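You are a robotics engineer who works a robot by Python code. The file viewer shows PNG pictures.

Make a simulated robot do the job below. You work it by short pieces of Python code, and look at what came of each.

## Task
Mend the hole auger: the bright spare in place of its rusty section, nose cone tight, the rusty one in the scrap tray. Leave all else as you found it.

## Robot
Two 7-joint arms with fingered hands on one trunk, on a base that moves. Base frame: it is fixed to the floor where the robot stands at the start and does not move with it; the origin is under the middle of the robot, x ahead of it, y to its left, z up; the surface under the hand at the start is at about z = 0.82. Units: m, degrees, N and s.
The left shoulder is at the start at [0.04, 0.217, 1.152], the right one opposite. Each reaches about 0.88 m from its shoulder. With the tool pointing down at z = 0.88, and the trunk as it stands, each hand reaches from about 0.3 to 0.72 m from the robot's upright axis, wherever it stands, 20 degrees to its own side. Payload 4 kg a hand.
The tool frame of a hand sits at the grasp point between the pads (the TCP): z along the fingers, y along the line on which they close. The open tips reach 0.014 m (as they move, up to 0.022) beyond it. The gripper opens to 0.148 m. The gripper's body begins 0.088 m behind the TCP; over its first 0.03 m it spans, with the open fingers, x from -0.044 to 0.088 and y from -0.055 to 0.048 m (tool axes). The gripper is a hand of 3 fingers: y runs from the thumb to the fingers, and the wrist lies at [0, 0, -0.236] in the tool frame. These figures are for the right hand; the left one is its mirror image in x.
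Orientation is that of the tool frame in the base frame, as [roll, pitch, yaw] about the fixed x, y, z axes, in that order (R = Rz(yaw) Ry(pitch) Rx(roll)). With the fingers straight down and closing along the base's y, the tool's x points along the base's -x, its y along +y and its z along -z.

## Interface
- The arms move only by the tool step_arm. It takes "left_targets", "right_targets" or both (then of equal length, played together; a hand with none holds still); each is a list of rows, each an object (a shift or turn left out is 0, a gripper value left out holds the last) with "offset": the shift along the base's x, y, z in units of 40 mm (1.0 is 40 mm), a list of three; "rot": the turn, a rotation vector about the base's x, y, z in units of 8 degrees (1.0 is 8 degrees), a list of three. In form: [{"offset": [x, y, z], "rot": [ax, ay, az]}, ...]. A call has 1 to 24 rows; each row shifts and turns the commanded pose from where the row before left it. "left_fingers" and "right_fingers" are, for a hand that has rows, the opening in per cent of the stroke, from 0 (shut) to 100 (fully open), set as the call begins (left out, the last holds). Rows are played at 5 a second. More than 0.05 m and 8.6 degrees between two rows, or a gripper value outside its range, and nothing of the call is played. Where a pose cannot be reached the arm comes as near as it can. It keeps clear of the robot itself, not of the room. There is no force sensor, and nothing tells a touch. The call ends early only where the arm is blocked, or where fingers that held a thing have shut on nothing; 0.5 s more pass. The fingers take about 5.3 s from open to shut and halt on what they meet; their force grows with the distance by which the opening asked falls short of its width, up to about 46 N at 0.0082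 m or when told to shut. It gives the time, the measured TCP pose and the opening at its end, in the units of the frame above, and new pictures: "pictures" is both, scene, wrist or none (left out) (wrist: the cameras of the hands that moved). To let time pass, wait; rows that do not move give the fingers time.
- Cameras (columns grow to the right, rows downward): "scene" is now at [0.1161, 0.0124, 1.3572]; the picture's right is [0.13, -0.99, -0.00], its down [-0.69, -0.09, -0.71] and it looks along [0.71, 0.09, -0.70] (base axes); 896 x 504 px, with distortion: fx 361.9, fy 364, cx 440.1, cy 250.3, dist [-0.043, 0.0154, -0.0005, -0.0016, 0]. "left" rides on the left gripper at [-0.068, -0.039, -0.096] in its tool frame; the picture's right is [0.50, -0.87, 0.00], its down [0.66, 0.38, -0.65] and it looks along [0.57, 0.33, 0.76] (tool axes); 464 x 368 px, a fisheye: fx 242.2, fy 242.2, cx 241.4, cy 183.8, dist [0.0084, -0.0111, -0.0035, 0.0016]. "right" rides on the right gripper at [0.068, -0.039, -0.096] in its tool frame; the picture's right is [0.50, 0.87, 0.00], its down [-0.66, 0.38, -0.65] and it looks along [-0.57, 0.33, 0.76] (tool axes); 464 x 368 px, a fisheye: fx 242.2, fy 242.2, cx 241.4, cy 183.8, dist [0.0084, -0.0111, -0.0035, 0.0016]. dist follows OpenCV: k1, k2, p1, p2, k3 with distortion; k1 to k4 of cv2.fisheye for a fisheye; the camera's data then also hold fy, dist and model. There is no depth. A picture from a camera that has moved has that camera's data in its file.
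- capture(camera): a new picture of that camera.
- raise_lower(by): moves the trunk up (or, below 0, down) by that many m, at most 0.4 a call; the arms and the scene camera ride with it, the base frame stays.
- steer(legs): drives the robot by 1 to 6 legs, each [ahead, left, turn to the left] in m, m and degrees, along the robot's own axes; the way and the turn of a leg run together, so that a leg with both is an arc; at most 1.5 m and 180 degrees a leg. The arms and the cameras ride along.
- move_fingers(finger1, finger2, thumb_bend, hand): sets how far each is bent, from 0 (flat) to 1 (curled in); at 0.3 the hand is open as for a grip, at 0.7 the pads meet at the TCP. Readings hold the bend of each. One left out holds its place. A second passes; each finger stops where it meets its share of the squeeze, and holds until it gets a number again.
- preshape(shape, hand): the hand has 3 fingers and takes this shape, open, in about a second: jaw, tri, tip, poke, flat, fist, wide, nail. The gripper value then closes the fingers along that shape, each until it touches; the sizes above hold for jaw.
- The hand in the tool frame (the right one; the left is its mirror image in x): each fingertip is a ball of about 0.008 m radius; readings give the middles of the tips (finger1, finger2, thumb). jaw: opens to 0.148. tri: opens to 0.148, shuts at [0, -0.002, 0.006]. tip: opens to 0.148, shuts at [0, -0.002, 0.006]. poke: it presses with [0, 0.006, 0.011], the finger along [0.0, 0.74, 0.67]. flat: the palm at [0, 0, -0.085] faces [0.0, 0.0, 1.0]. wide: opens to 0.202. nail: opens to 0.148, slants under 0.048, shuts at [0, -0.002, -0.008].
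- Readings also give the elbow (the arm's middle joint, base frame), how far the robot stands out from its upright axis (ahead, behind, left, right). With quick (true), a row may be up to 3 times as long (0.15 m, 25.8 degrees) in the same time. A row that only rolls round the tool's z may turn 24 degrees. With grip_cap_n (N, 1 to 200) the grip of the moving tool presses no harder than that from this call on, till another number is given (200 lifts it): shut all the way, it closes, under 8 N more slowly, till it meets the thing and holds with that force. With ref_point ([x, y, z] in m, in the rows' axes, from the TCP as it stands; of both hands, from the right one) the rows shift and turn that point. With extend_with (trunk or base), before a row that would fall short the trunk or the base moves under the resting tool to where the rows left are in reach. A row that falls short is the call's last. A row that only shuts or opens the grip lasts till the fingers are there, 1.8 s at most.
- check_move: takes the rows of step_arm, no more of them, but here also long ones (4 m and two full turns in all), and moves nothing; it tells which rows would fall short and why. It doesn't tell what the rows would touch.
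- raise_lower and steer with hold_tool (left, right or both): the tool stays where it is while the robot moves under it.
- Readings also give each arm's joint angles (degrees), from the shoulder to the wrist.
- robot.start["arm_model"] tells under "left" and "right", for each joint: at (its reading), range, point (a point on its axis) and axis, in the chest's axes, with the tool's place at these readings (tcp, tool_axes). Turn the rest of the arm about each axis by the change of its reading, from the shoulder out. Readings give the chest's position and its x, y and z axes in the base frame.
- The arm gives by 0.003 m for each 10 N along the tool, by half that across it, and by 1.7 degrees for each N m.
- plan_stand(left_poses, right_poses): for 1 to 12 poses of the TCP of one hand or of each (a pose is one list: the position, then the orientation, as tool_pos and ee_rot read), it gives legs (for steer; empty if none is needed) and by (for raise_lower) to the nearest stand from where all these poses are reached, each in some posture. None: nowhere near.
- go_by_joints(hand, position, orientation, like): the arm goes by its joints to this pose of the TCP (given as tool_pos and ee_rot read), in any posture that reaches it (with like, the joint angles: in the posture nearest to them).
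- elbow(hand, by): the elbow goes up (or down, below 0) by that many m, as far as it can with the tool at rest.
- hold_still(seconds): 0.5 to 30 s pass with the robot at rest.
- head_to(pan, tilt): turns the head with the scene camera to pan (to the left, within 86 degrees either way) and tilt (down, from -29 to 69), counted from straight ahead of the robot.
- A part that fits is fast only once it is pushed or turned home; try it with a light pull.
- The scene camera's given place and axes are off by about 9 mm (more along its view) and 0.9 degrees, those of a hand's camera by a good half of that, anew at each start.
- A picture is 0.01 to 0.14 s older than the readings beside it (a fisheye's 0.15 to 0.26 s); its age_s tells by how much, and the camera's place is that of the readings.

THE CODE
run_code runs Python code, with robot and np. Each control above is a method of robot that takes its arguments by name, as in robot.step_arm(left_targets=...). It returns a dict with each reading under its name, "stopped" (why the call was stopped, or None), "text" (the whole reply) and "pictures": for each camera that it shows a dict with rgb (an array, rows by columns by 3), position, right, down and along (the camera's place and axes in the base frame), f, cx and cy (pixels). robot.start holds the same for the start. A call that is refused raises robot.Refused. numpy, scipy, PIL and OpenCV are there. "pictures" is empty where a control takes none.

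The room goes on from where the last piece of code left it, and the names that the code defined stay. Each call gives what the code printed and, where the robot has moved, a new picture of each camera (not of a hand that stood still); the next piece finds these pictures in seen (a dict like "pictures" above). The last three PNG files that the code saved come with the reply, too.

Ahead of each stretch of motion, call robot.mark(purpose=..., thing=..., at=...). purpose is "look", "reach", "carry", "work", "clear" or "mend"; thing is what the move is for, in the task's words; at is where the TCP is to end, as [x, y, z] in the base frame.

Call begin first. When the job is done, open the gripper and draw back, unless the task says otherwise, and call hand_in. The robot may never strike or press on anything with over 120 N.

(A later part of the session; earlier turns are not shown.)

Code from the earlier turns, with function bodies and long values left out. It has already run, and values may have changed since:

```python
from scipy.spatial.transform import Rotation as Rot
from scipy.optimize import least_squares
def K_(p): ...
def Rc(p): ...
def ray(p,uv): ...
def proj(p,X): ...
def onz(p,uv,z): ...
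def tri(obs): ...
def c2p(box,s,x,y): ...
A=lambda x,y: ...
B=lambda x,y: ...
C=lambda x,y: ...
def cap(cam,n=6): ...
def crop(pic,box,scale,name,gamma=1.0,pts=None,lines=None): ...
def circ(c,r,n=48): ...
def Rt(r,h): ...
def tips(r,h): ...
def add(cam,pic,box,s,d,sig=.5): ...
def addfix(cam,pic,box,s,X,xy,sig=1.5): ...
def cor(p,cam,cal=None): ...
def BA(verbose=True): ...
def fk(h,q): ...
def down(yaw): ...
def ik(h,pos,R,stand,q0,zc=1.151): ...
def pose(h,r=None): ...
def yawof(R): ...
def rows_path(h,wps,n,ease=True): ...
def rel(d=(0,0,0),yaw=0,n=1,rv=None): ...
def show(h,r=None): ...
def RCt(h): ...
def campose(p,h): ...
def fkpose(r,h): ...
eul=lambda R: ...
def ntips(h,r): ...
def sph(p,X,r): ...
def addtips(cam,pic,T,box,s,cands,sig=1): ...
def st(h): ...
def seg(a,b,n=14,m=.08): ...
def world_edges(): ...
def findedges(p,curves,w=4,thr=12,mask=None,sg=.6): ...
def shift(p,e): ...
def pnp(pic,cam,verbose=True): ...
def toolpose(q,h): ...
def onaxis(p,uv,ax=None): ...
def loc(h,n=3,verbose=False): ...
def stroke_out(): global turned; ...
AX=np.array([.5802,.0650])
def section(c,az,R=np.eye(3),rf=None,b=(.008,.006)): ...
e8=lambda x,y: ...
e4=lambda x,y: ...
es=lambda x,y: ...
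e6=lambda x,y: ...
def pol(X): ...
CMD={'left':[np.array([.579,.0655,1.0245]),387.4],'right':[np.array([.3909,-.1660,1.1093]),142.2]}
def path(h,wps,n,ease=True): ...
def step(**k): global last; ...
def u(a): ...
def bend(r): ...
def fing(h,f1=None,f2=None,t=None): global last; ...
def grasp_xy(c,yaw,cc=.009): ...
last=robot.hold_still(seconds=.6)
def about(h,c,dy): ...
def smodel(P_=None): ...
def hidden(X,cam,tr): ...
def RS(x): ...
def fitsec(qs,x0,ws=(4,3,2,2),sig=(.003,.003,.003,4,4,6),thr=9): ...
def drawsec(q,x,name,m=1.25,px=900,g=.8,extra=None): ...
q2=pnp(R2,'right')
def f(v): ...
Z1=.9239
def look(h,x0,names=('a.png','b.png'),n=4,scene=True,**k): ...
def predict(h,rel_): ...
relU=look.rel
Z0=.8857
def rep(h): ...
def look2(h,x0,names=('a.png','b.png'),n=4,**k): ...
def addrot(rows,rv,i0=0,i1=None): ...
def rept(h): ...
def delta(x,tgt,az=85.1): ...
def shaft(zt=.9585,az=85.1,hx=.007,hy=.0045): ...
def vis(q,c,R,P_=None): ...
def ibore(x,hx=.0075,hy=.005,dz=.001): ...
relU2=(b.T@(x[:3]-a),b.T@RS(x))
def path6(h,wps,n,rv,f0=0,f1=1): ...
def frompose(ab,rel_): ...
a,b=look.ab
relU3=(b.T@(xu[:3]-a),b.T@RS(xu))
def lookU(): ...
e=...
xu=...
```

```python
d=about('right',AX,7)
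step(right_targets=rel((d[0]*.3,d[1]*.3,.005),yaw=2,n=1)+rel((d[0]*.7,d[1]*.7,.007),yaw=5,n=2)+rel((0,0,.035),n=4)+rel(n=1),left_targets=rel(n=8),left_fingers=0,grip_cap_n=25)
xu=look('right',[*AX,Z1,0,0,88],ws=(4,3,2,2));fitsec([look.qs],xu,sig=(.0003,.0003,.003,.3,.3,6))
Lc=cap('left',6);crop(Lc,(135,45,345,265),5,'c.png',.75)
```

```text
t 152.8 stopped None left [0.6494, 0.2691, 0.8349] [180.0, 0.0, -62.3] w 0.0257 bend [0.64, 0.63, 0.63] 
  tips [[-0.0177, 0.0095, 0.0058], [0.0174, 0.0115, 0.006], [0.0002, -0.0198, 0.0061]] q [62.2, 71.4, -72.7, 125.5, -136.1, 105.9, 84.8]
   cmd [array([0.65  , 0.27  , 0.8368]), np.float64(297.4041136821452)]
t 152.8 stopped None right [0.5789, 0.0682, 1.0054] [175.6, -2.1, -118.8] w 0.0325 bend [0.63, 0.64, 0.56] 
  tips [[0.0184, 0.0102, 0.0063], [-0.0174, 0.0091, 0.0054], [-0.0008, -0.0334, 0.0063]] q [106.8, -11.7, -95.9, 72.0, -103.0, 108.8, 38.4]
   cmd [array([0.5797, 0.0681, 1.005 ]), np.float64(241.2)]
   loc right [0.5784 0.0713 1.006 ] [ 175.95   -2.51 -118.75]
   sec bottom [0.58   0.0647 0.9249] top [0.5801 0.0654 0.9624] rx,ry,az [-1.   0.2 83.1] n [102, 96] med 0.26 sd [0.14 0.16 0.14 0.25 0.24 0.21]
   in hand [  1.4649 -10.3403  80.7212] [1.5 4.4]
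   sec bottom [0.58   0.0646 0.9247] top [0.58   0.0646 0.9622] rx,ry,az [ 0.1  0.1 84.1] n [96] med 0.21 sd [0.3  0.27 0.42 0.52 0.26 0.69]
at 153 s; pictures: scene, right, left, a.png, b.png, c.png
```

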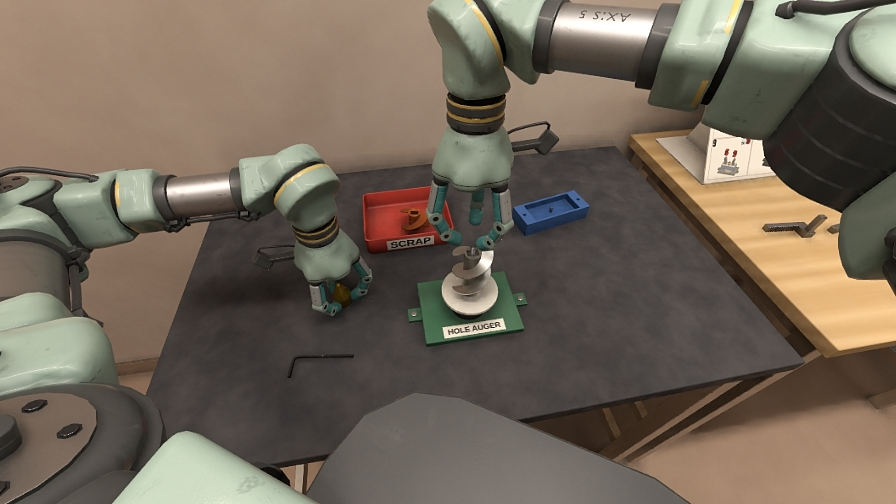

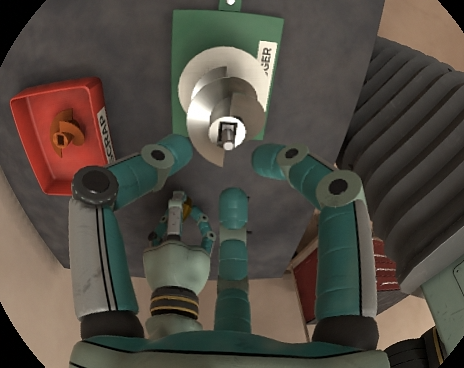

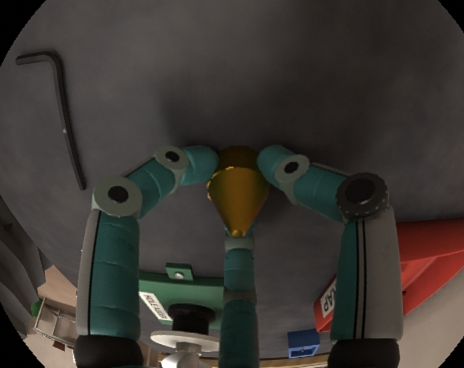

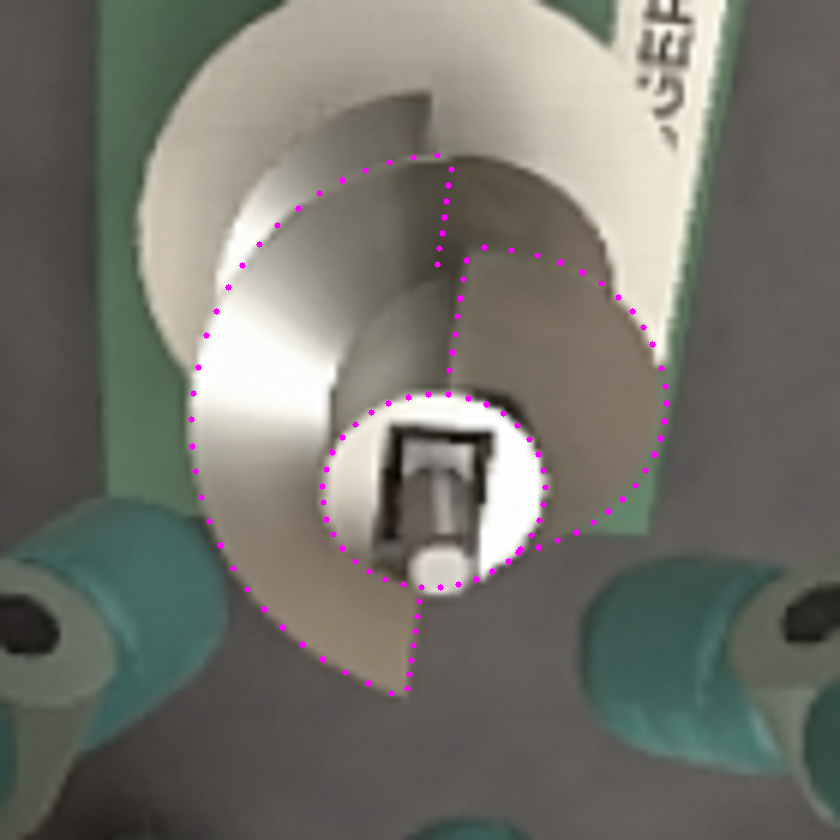

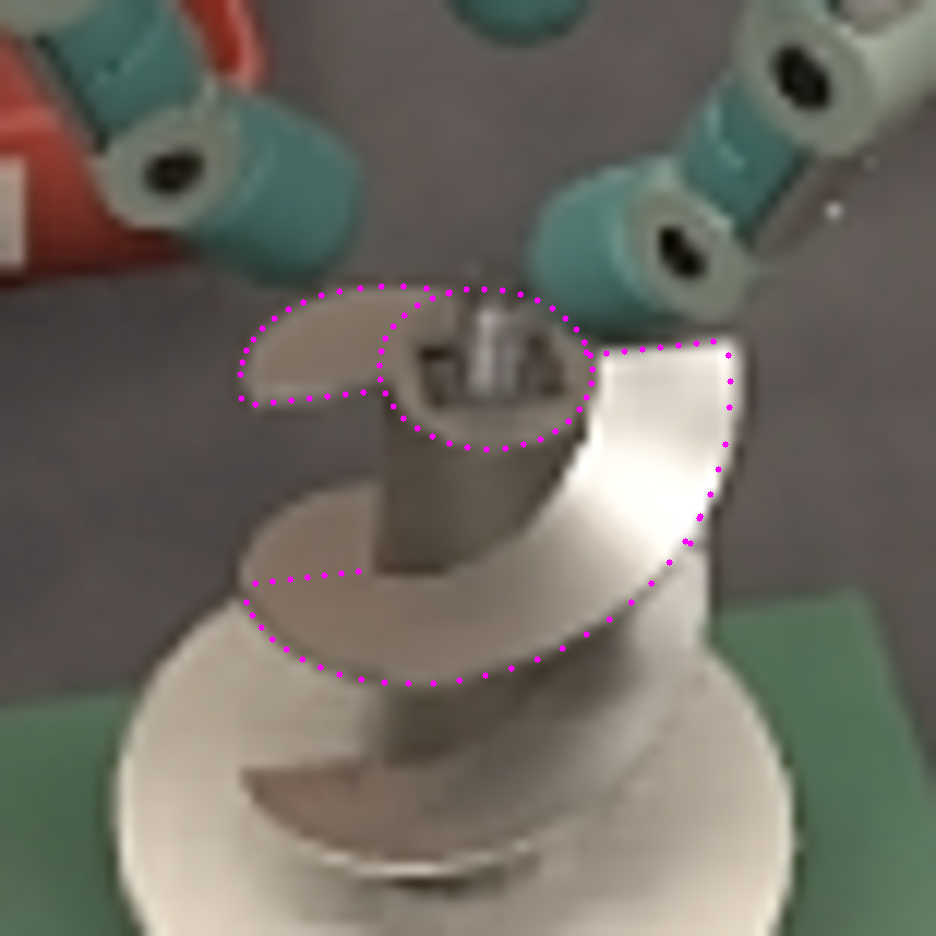

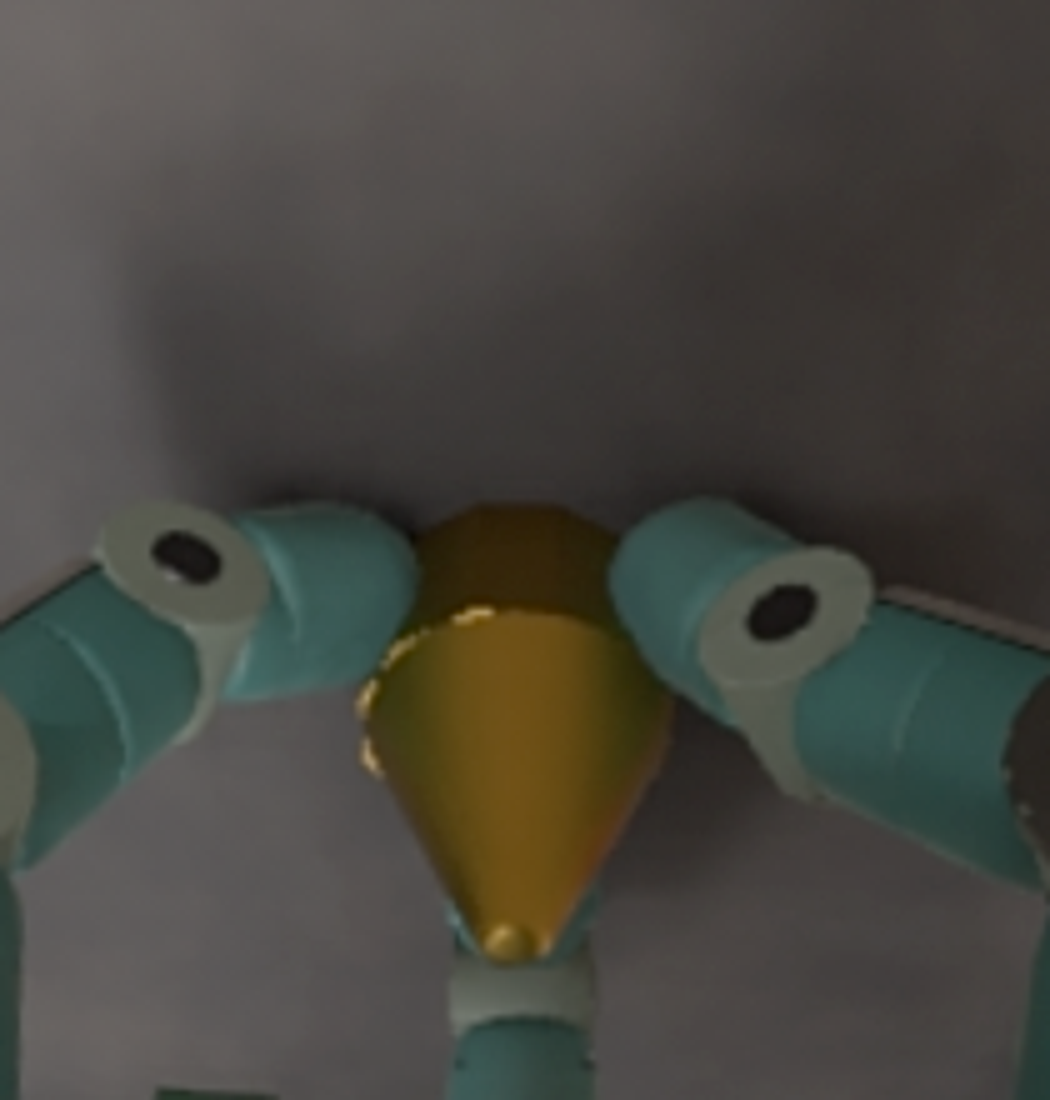

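```python
def fitcirc(q,z,r,w=2.5):
    v=np.array([0.,z]);side=np.cross([0,0,1],np.r_[AX,0]-q['position']);side/=np.linalg.norm(side)
    for w_ in(w,2,1.5):
        C_=lambda v:circ(np.array([*AX,v[1]])+side*v[0],r,60)
        E=findedges(q,[C_(v)],w_,12);I=[e[1] for e in E];U=np.array([e[2] for e in E]);N=np.array([e[3] for e in E])
        s=least_squares(lambda x:((proj(q,C_(x)[I])-U)*N).sum(1)+x[2],np.r_[v,0],x_scale=[.001,.001,1],loss='cauchy',f_scale=.4);v=s.x[:2]
    return v
qn=look.q
for nm,q in(('before',q2),('now',qn)):
    h_=fitcirc(q,.962,.01256);s_=fitcirc(q,.9768,.003);print(nm,h_,s_,(s_[1]-h_[1])*1000)
    c=proj(q,[*AX,.955]).astype(int);crop(q,(c[0]-48,c[1]-70,c[0]+48,c[1]+45),8,'a.png' if nm=='before' else 'b.png',.8)
xsp=fitsec([look.q,look.qs],[*AX,Z0,0,0,86],ws=(2.5,2,1.5))
```

```text
before [0.     0.9612] [-0.0001  0.9773] 16.082103182526787
now [0.    0.963] [0.     0.9797] 16.684812334765375
   sec bottom [0.5804 0.064  0.8864] top [0.5804 0.0654 0.9239] rx,ry,az [-2.1 -0.1 83.6] n [78, 83] med 0.49 sd [0.18 0.24 0.29 0.39 0.45 0.38]
at 153 s; pictures: a.png, b.png
```

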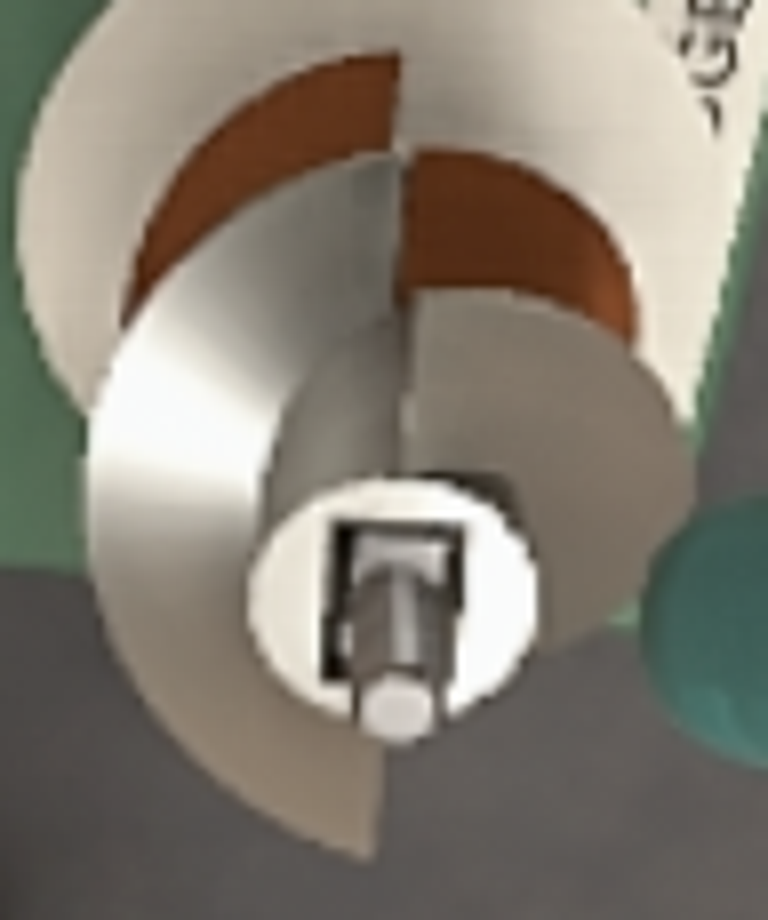

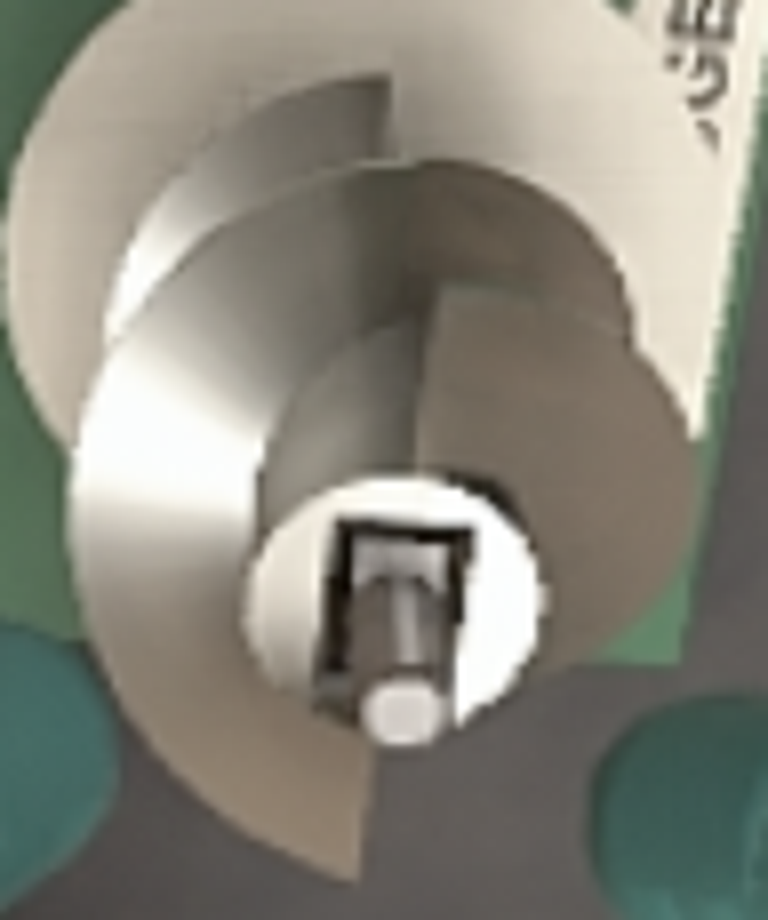

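```python
Rr=pose('right')[1];rvR=(Rot.from_matrix(down(yawof(Rr)))*Rot.from_matrix(Rr).inv()).as_rotvec(degrees=True)
rr=path6('right',[(.25,(.56,.02,1.03),241.2),(1,(.48,-.18,1.07),241.2)],12,rvR)+rel(n=11)
lr=path('left',[(.22,(.65,.268,.875),305),(.6,(.622,.19,.99),350),(.85,(.586,.088,1.014),378),(1,(.579,.0655,1.004),387.4)],21)+rel(n=2)
c=robot.check_move(left_targets=lr,right_targets=rr)['text'];print(c)
def conemodel(tip,R=np.eye(3)): return [l@R.T+tip for l in [circ((0,0,0),.003),circ((0,0,-.0262),.0152),circ((0,0,-.0452),.0152)]]
if c.startswith('every row'):
    robot.mark(purpose='carry',thing='nose cone',at=[.580,.065,.985])
    step(left_targets=lr,right_targets=rr,right_fingers=100);st('left')
    q,a,b=loc('left',6);qs=pnp(cap('scene',6),'scene');qr=pnp(cap('right',6),'right')
    M=conemodel(np.array([*AX,a[2]+.028]))+shaft()[2:3]
    crop(q,(185,105,295,250),7,'a.png',.75,lines=[proj(q,l) for l in M])
    crop(qs,(440,200,505,275),13,'b.png',.75,lines=[proj(qs,l) for l in M])
    c=proj(qr,[*AX,.99]).astype(int);crop(qr,(c[0]-35,c[1]-40,c[0]+35,c[1]+40),12,'c.png',.75,lines=[proj(qr,l) for l in M])
```

```text
every row is in reach
left fingertips at the last pose, as now bent (base frame): [[0.568, 0.048, 0.998], [0.599, 0.063, 0.998], [0.569, 0.082, 0.998]]
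right fingertips at the last pose, as now bent (base frame): [[0.461, -0.19, 1.065], [0.479, -0.16, 1.065], [0.508, -0.195, 1.065]]
t 158.2 stopped None left [0.5779, 0.0643, 1.0037] [-179.9, 0.1, 27.3] w 0.0259 bend [0.64, 0.63, 0.63] 
  tips [[-0.0166, 0.011, 0.0048], [0.0178, 0.0102, 0.0056], [0.0008, -0.02, 0.0047]] q [83.3, 32.8, -62.8, 114.5, -147.7, 150.5, 174.1]
   cmd [array([0.579 , 0.0655, 1.004 ]), np.float64(387.4)]
t 158.2 stopped None right [0.4771, -0.1788, 1.0721] [-179.9, 0.0, -118.7] w 0.1473 bend [0.3, 0.3, 0.3] 
  tips [[0.0706, 0.0407, 0.0061], [-0.0707, 0.0399, 0.0057], [-0.0004, -0.0822, 0.0055]] q [114.9, 25.4, -99.3, 91.6, -103.9, 110.9, 19.6]
   cmd [array([ 0.48, -0.18,  1.07]), np.float64(241.2806342096672)]
   fk [0.5744 0.0672 1.006 ] ["left joints allow a turn about the tool's z of: [360.0, -10.0]", "right joints allow a turn about the tool's z of: [180.0, -190.0]"] [0.1494, 0.2116, 1.1508]
   loc left [0.5784 0.0668 1.0048] [-179.94    0.12   27.38]
pnp 123 med 0.2 [-1.4 -0.2 -0.7] [ 0.    0.05 -0.09]
pnp 123 med 0.35 [-0.5 -0.   0.2] [ 0.11 -0.06 -0.09]
at 158 s; pictures: scene, right, left, a.png, b.png, c.png
```

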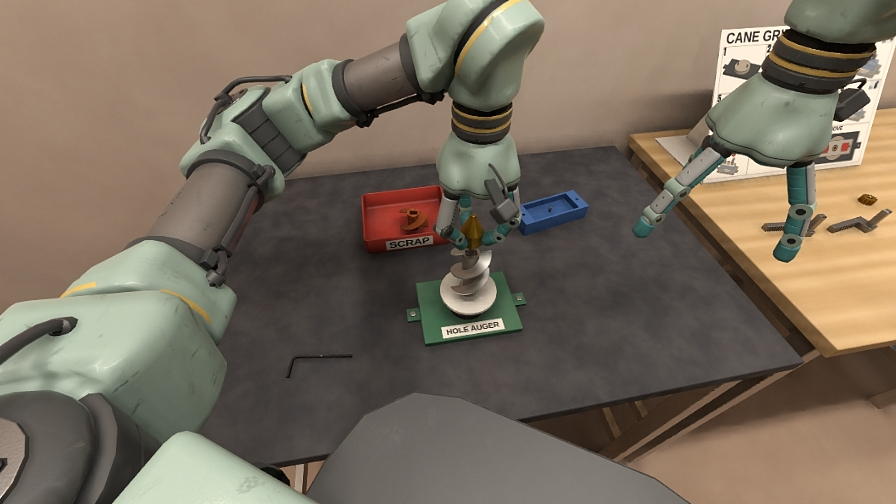

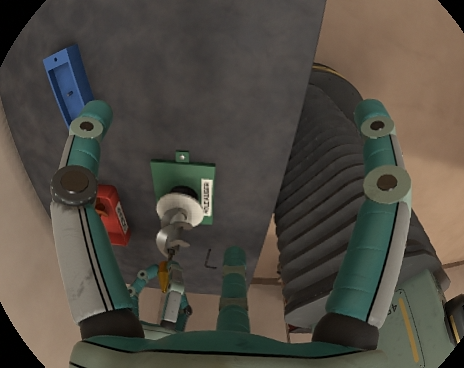

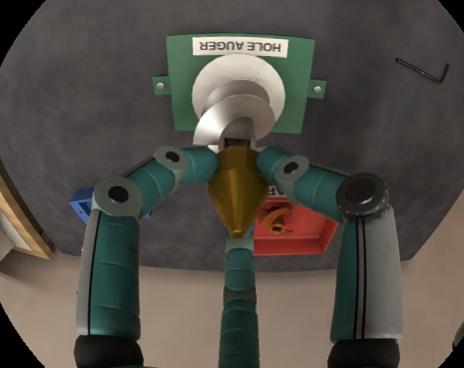

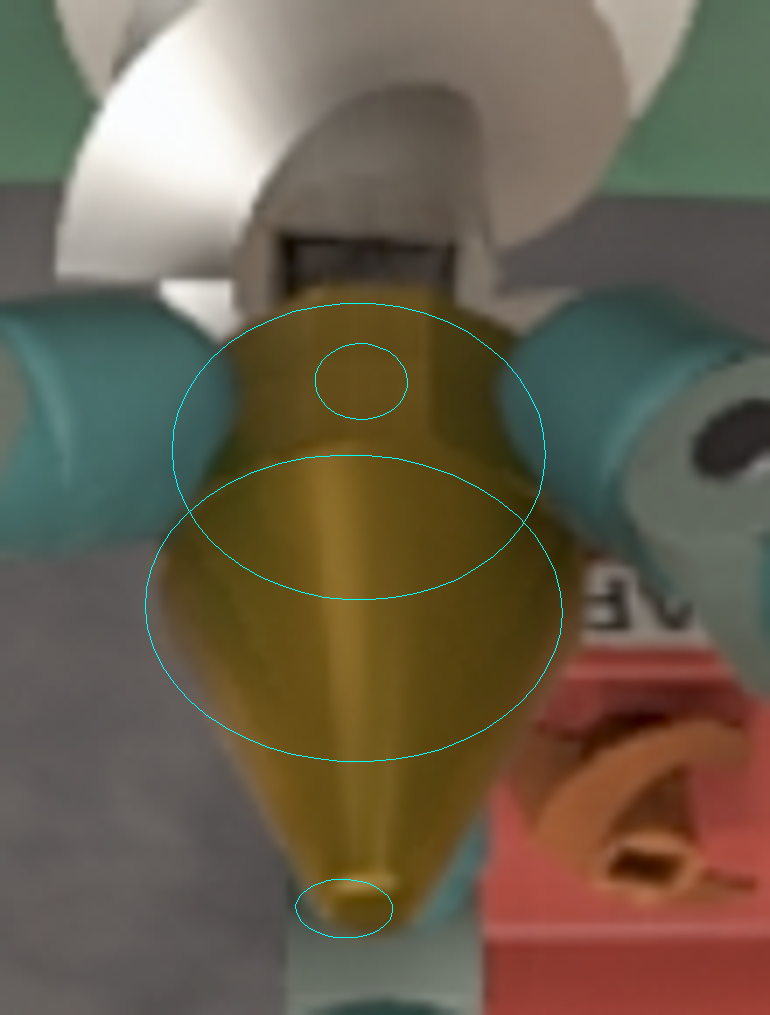

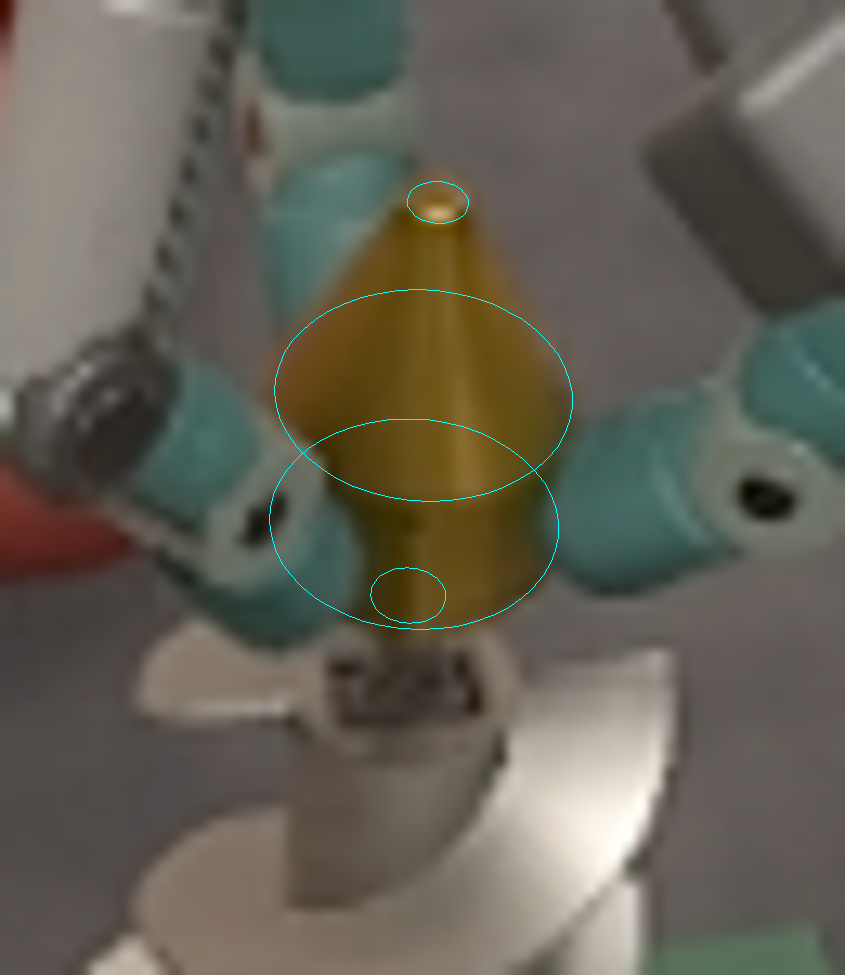

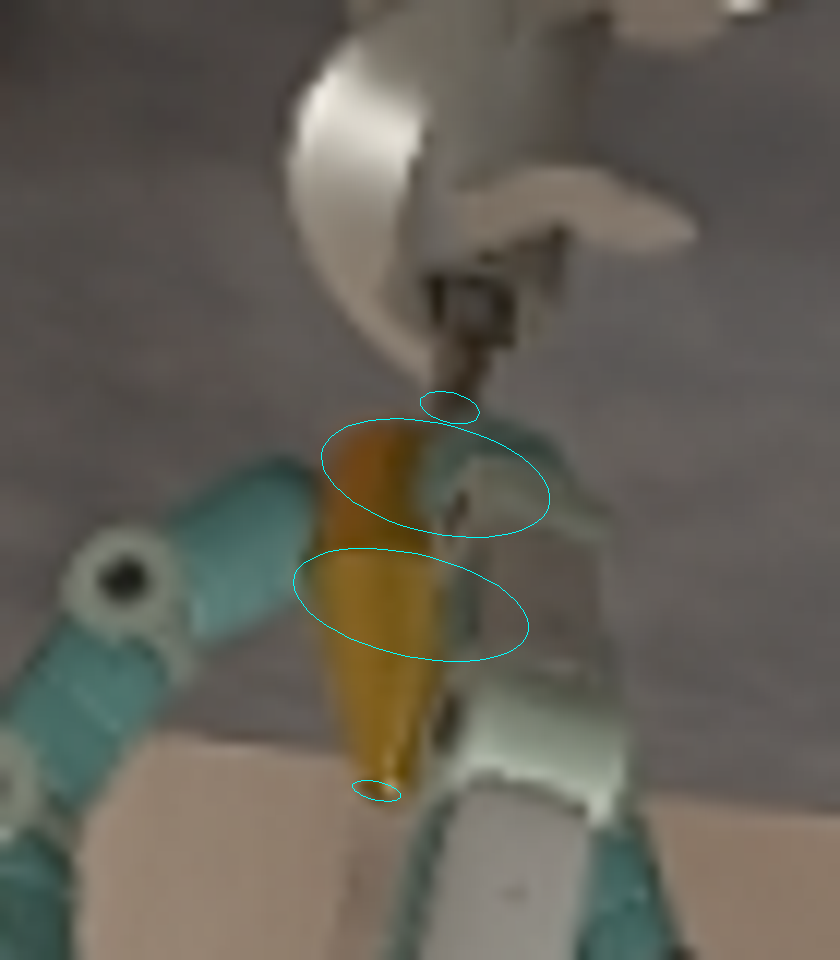

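```python
def lookC(dz=.028):
    q,a,b=loc('left',4);qs=pnp(cap('scene',4),'scene',False)
    M=conemodel(np.array([*AX,a[2]+dz]))
    crop(q,(185,105,295,250),7,'a.png',.75,lines=[proj(q,l) for l in M])
    crop(qs,(440,210,505,285),13,'b.png',.75,lines=[proj(qs,l) for l in M]);lookC.q=q;lookC.qs=qs
    return a
step(left_targets=rel((.0013,-.0011,-.006),n=2)+rel((0,0,-.016),n=6)+rel(n=2))
a=lookC()
```

```text
t 160.3 stopped None left [0.579, 0.0624, 0.9826] [-179.9, 0.0, 27.3] w 0.0259 bend [0.64, 0.63, 0.63] 
  tips [[-0.0166, 0.011, 0.0048], [0.0178, 0.0102, 0.0056], [-0.0006, -0.0197, 0.0046]] q [80.1, 32.8, -62.8, 114.9, -150.0, 149.4, 174.1]
   cmd [array([0.5803, 0.0644, 0.982 ]), np.float64(387.4)]
   loc left [0.5794 0.0655 0.9837] [-179.92    0.07   27.38]
at 160 s; pictures: scene, left, a.png, b.png
```

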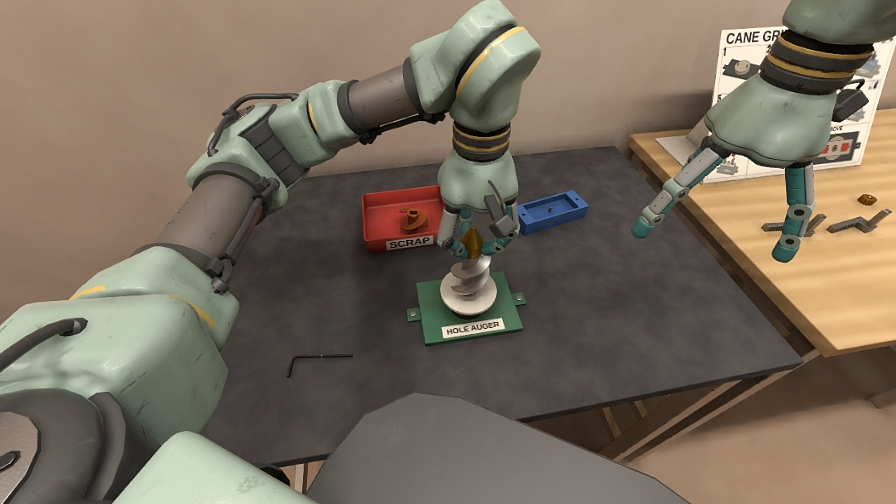

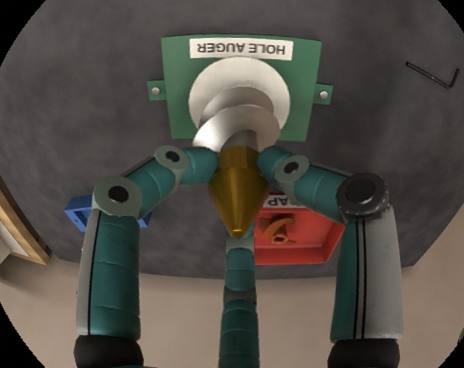

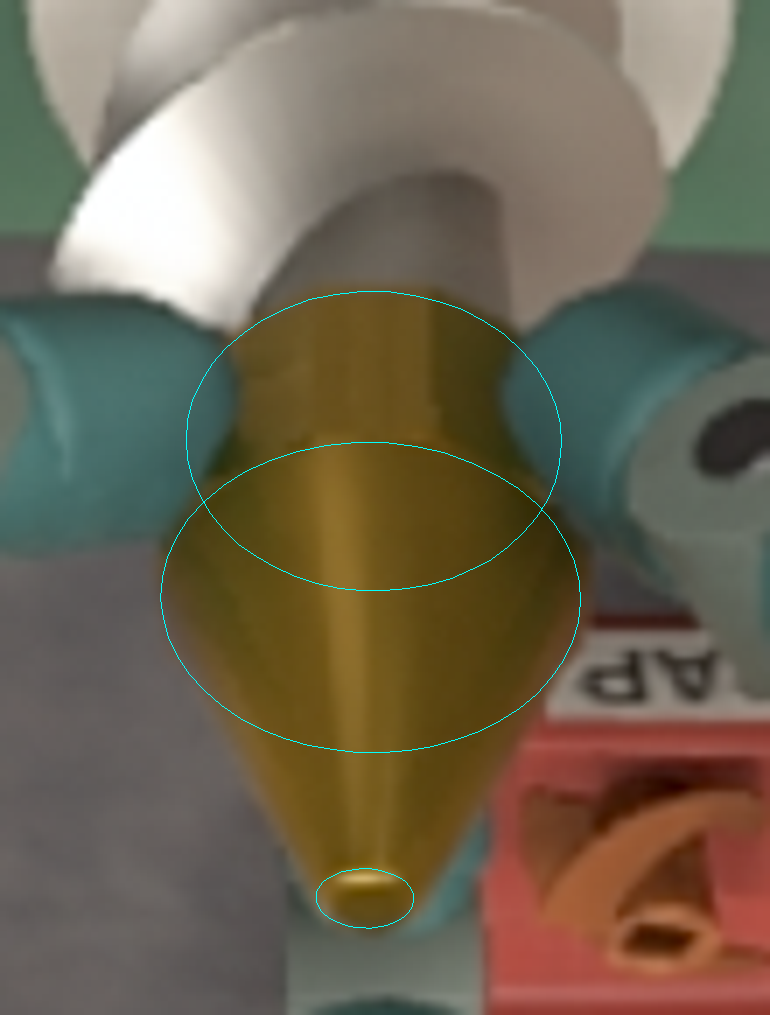

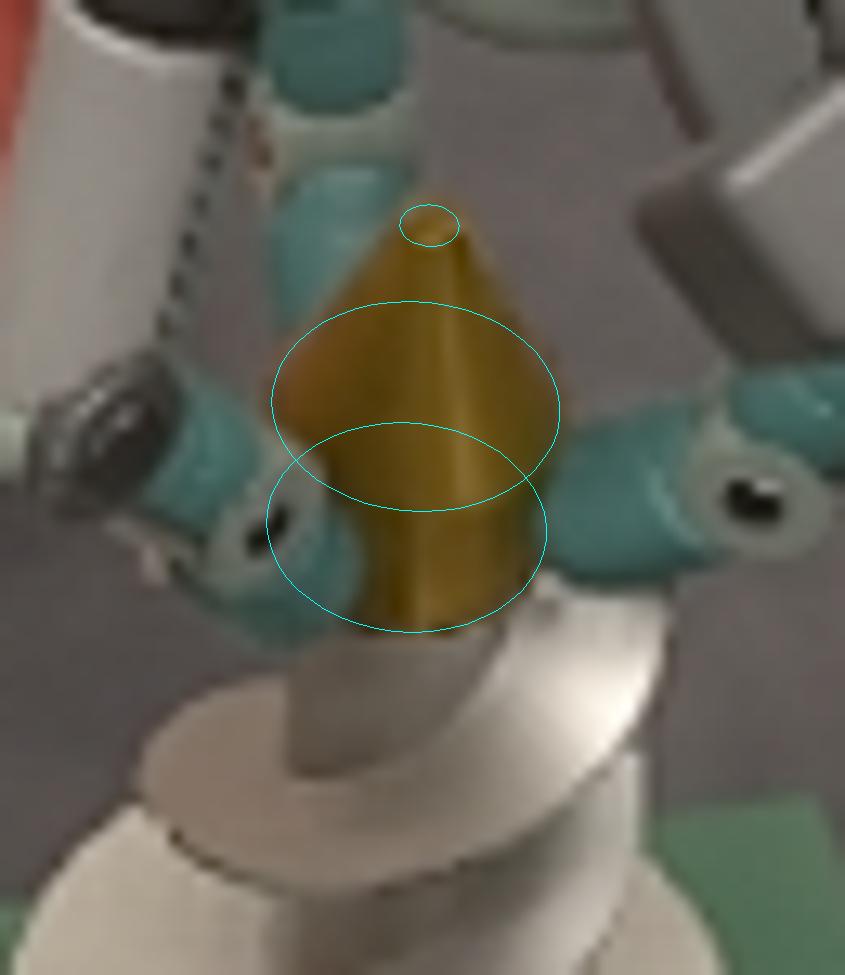

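```python
robot.mark(purpose='work',thing='nose cone',at=[.580,.065,.979])
a0=a
step(left_targets=rel((0,0,-.0012),yaw=-8,n=1)+rel((0,0,-.0013),yaw=-344,n=15)+rel(yaw=-8,n=1)+rel(n=1));st('left')
a=lookC();print('sank',(a0[2]-a[2])*1000);tin=360
```

```text
t 164.4 stopped None left [0.5791, 0.0632, 0.982] [180.0, 0.1, 27.4] w 0.026 bend [0.64, 0.63, 0.63] 
  tips [[-0.0166, 0.011, 0.0048], [0.0185, 0.0099, 0.0048], [-0.0006, -0.0197, 0.0046]] q [112.3, 35.4, -107.1, 115.1, -103.6, 94.6, -157.8]
   cmd [array([0.5803, 0.0644, 0.9795]), np.float64(27.399999999999977)]
   fk [0.5753 0.0662 0.9834] ["left joints allow a turn about the tool's z of: [10.0, -360.0]"] [0.1489, 0.2121, 1.1515]
   loc left [0.5798 0.0656 0.982 ] [179.89   0.21  27.55]
sank 1.6822732191588141
at 164 s; pictures: scene, a.png, b.png
```

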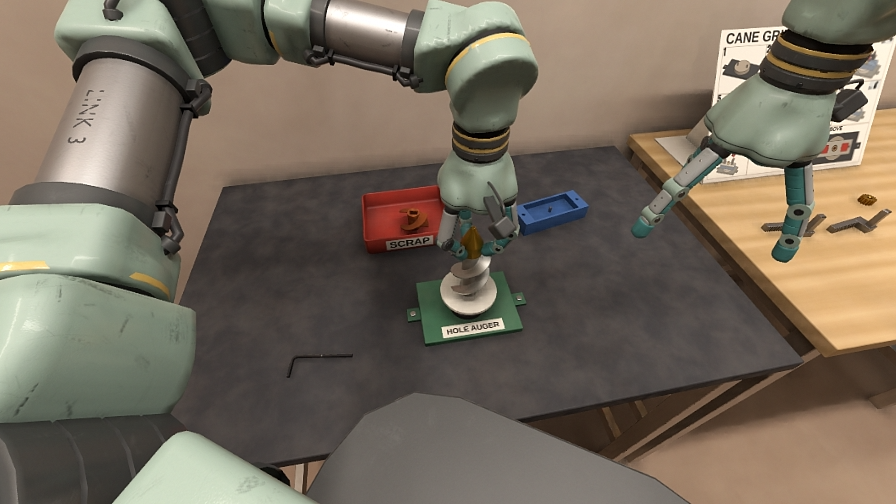

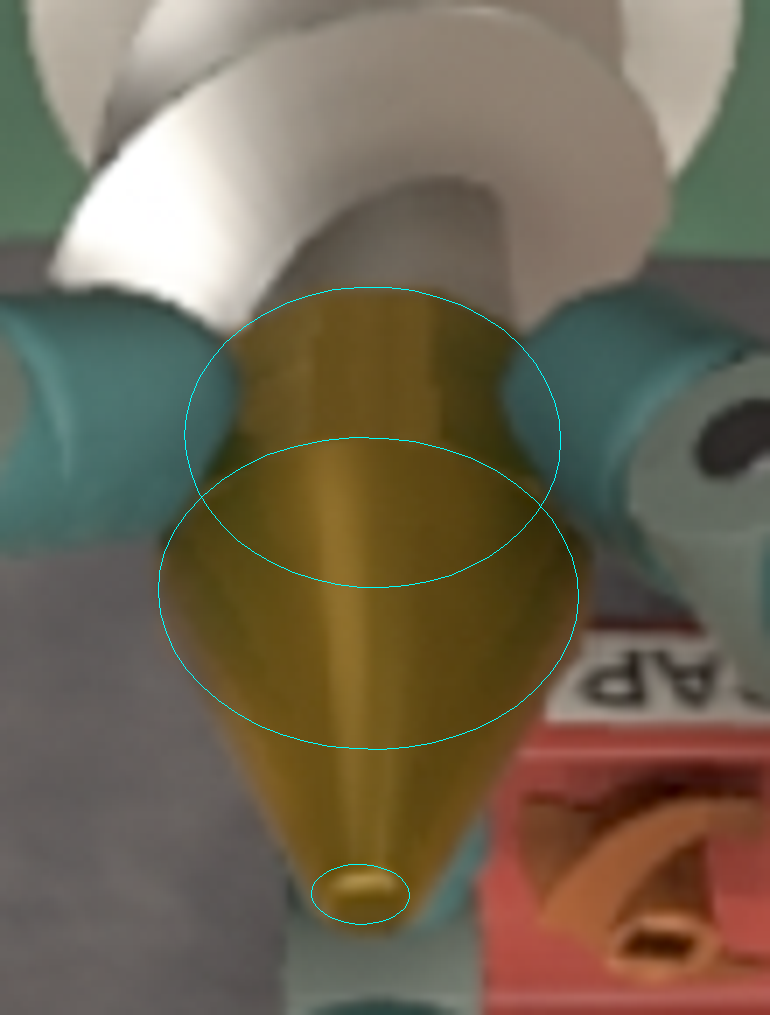

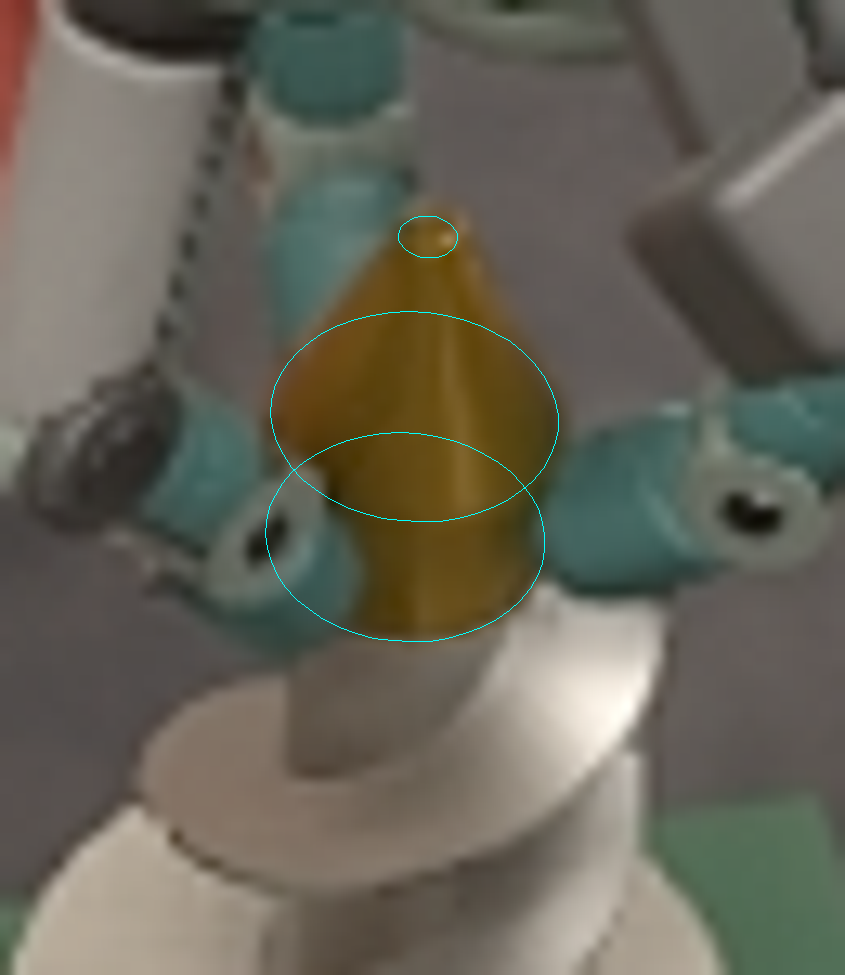

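```python
print(CMD)
print(lookC())
```

```text
{'left': [array([0.5803, 0.0644, 0.9795]), np.float64(27.399999999999977)], 'right': [array([ 0.48, -0.18,  1.07]), np.float64(241.2806342096672)]}
   loc left [0.5798 0.0656 0.982 ] [179.88   0.21  27.55]
[0.5798 0.0656 0.982 ]
at 164 s; pictures: a.png, b.png
```

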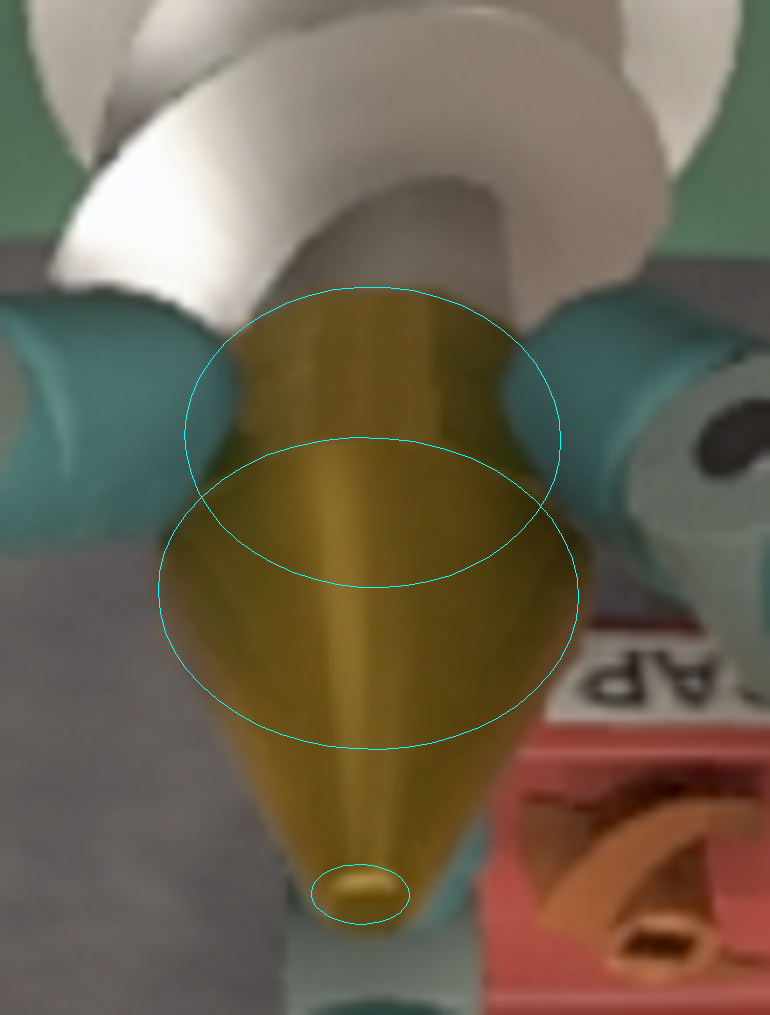

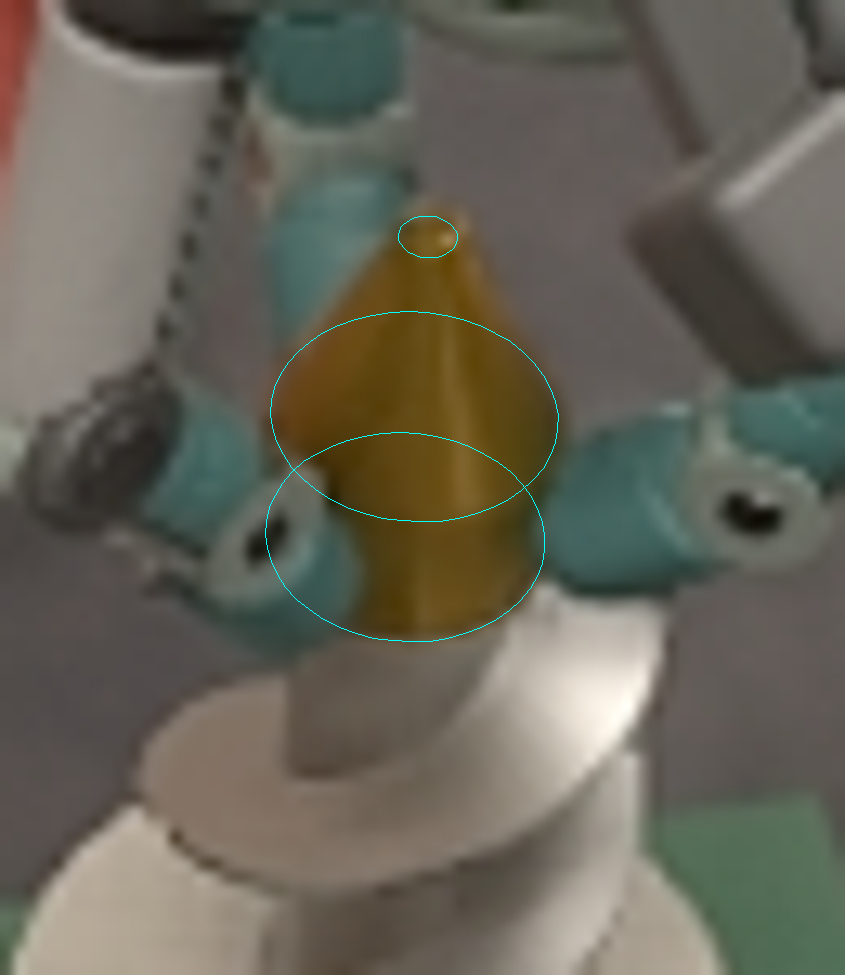

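```python
robot.mark(purpose='work',thing='nose cone',at=[.580,.065,.979])
prevq=lookC.q; prevqs=lookC.qs
r=step(left_targets=rel(n=1),left_fingers=28)
print([ (k,v) for k,v in r.items() if 'left' in k and ('open' in k or 'width' in k or 'grip' in k)])
def wid(r):
    return [v for k,v in r.items() if 'left' in k and ('width' in k or 'opening' in k)][0]
print(wid(r))
assert wid(r)>0.037
step(left_targets=rel((0,0,.0008),yaw=360,n=16))
assert not last['stopped']
step(left_targets=rel(n=1),left_fingers=0)
step(left_targets=rel((0,0,-.00125),yaw=-360,n=16))
tin=720
st('left')
print(lookC(.0272))
```

```text
t 165.5 stopped None left [0.5785, 0.0632, 0.9794] [-179.9, 0.1, 27.6] w 0.0419 bend [0.59, 0.59, 0.59] 
  tips [[-0.0256, 0.0151, 0.006], [0.0246, 0.0145, 0.0064], [-0.0001, -0.0286, 0.006]] q [112.1, 35.4, -107.1, 115.2, -103.8, 94.6, -157.5]
   cmd [array([0.5803, 0.0644, 0.9795]), np.float64(27.399999999999977)]
[('left_width', 0.0419)]
0.0419
t 169.4 stopped None left [0.5809, 0.0636, 0.9804] [-180.0, 0.0, 27.8] w 0.0422 bend [0.59, 0.59, 0.59] 
  tips [[-0.0256, 0.0151, 0.006], [0.0249, 0.0149, 0.0057], [-0.0001, -0.0286, 0.006]] q [79.5, 32.8, -62.4, 115.2, -150.9, 149.9, 174.3]
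   cmd [array([0.5803, 0.0644, 0.9803]), np.float64(387.4)]
t 170.9 stopped None left [0.5809, 0.0638, 0.9799] [179.9, 0.0, 27.7] w 0.0274 bend [0.64, 0.64, 0.63] 
  tips [[-0.0183, 0.0103, 0.0051], [0.0187, 0.0094, 0.0054], [-0.0007, -0.0202, 0.0054]] q [79.4, 32.8, -62.4, 115.3, -150.9, 149.8, 174.1]
   cmd [array([0.5803, 0.0644, 0.9803]), np.float64(387.4)]
t 174.7 stopped None left [0.58, 0.0641, 0.979] [-179.7, 0.0, 27.7] w 0.0272 bend [0.64, 0.64, 0.63] 
  tips [[-0.0183, 0.0103, 0.0051], [0.0173, 0.0093, 0.0044], [-0.0007, -0.0202, 0.0054]] q [112.1, 35.3, -107.2, 115.0, -103.8, 94.7, -157.6]
   cmd [array([0.5803, 0.0644, 0.9791]), np.float64(27.399999999999977)]
   fk [0.5759 0.0651 0.9818] ["left joints allow a turn about the tool's z of: [10.0, -360.0]"] [0.1491, 0.2108, 1.1519]
   loc left [0.5804 0.0664 0.9801] [179.85   0.19  28.43]
[0.5804 0.0664 0.9801]
at 175 s; pictures: scene, a.png, b.png
```

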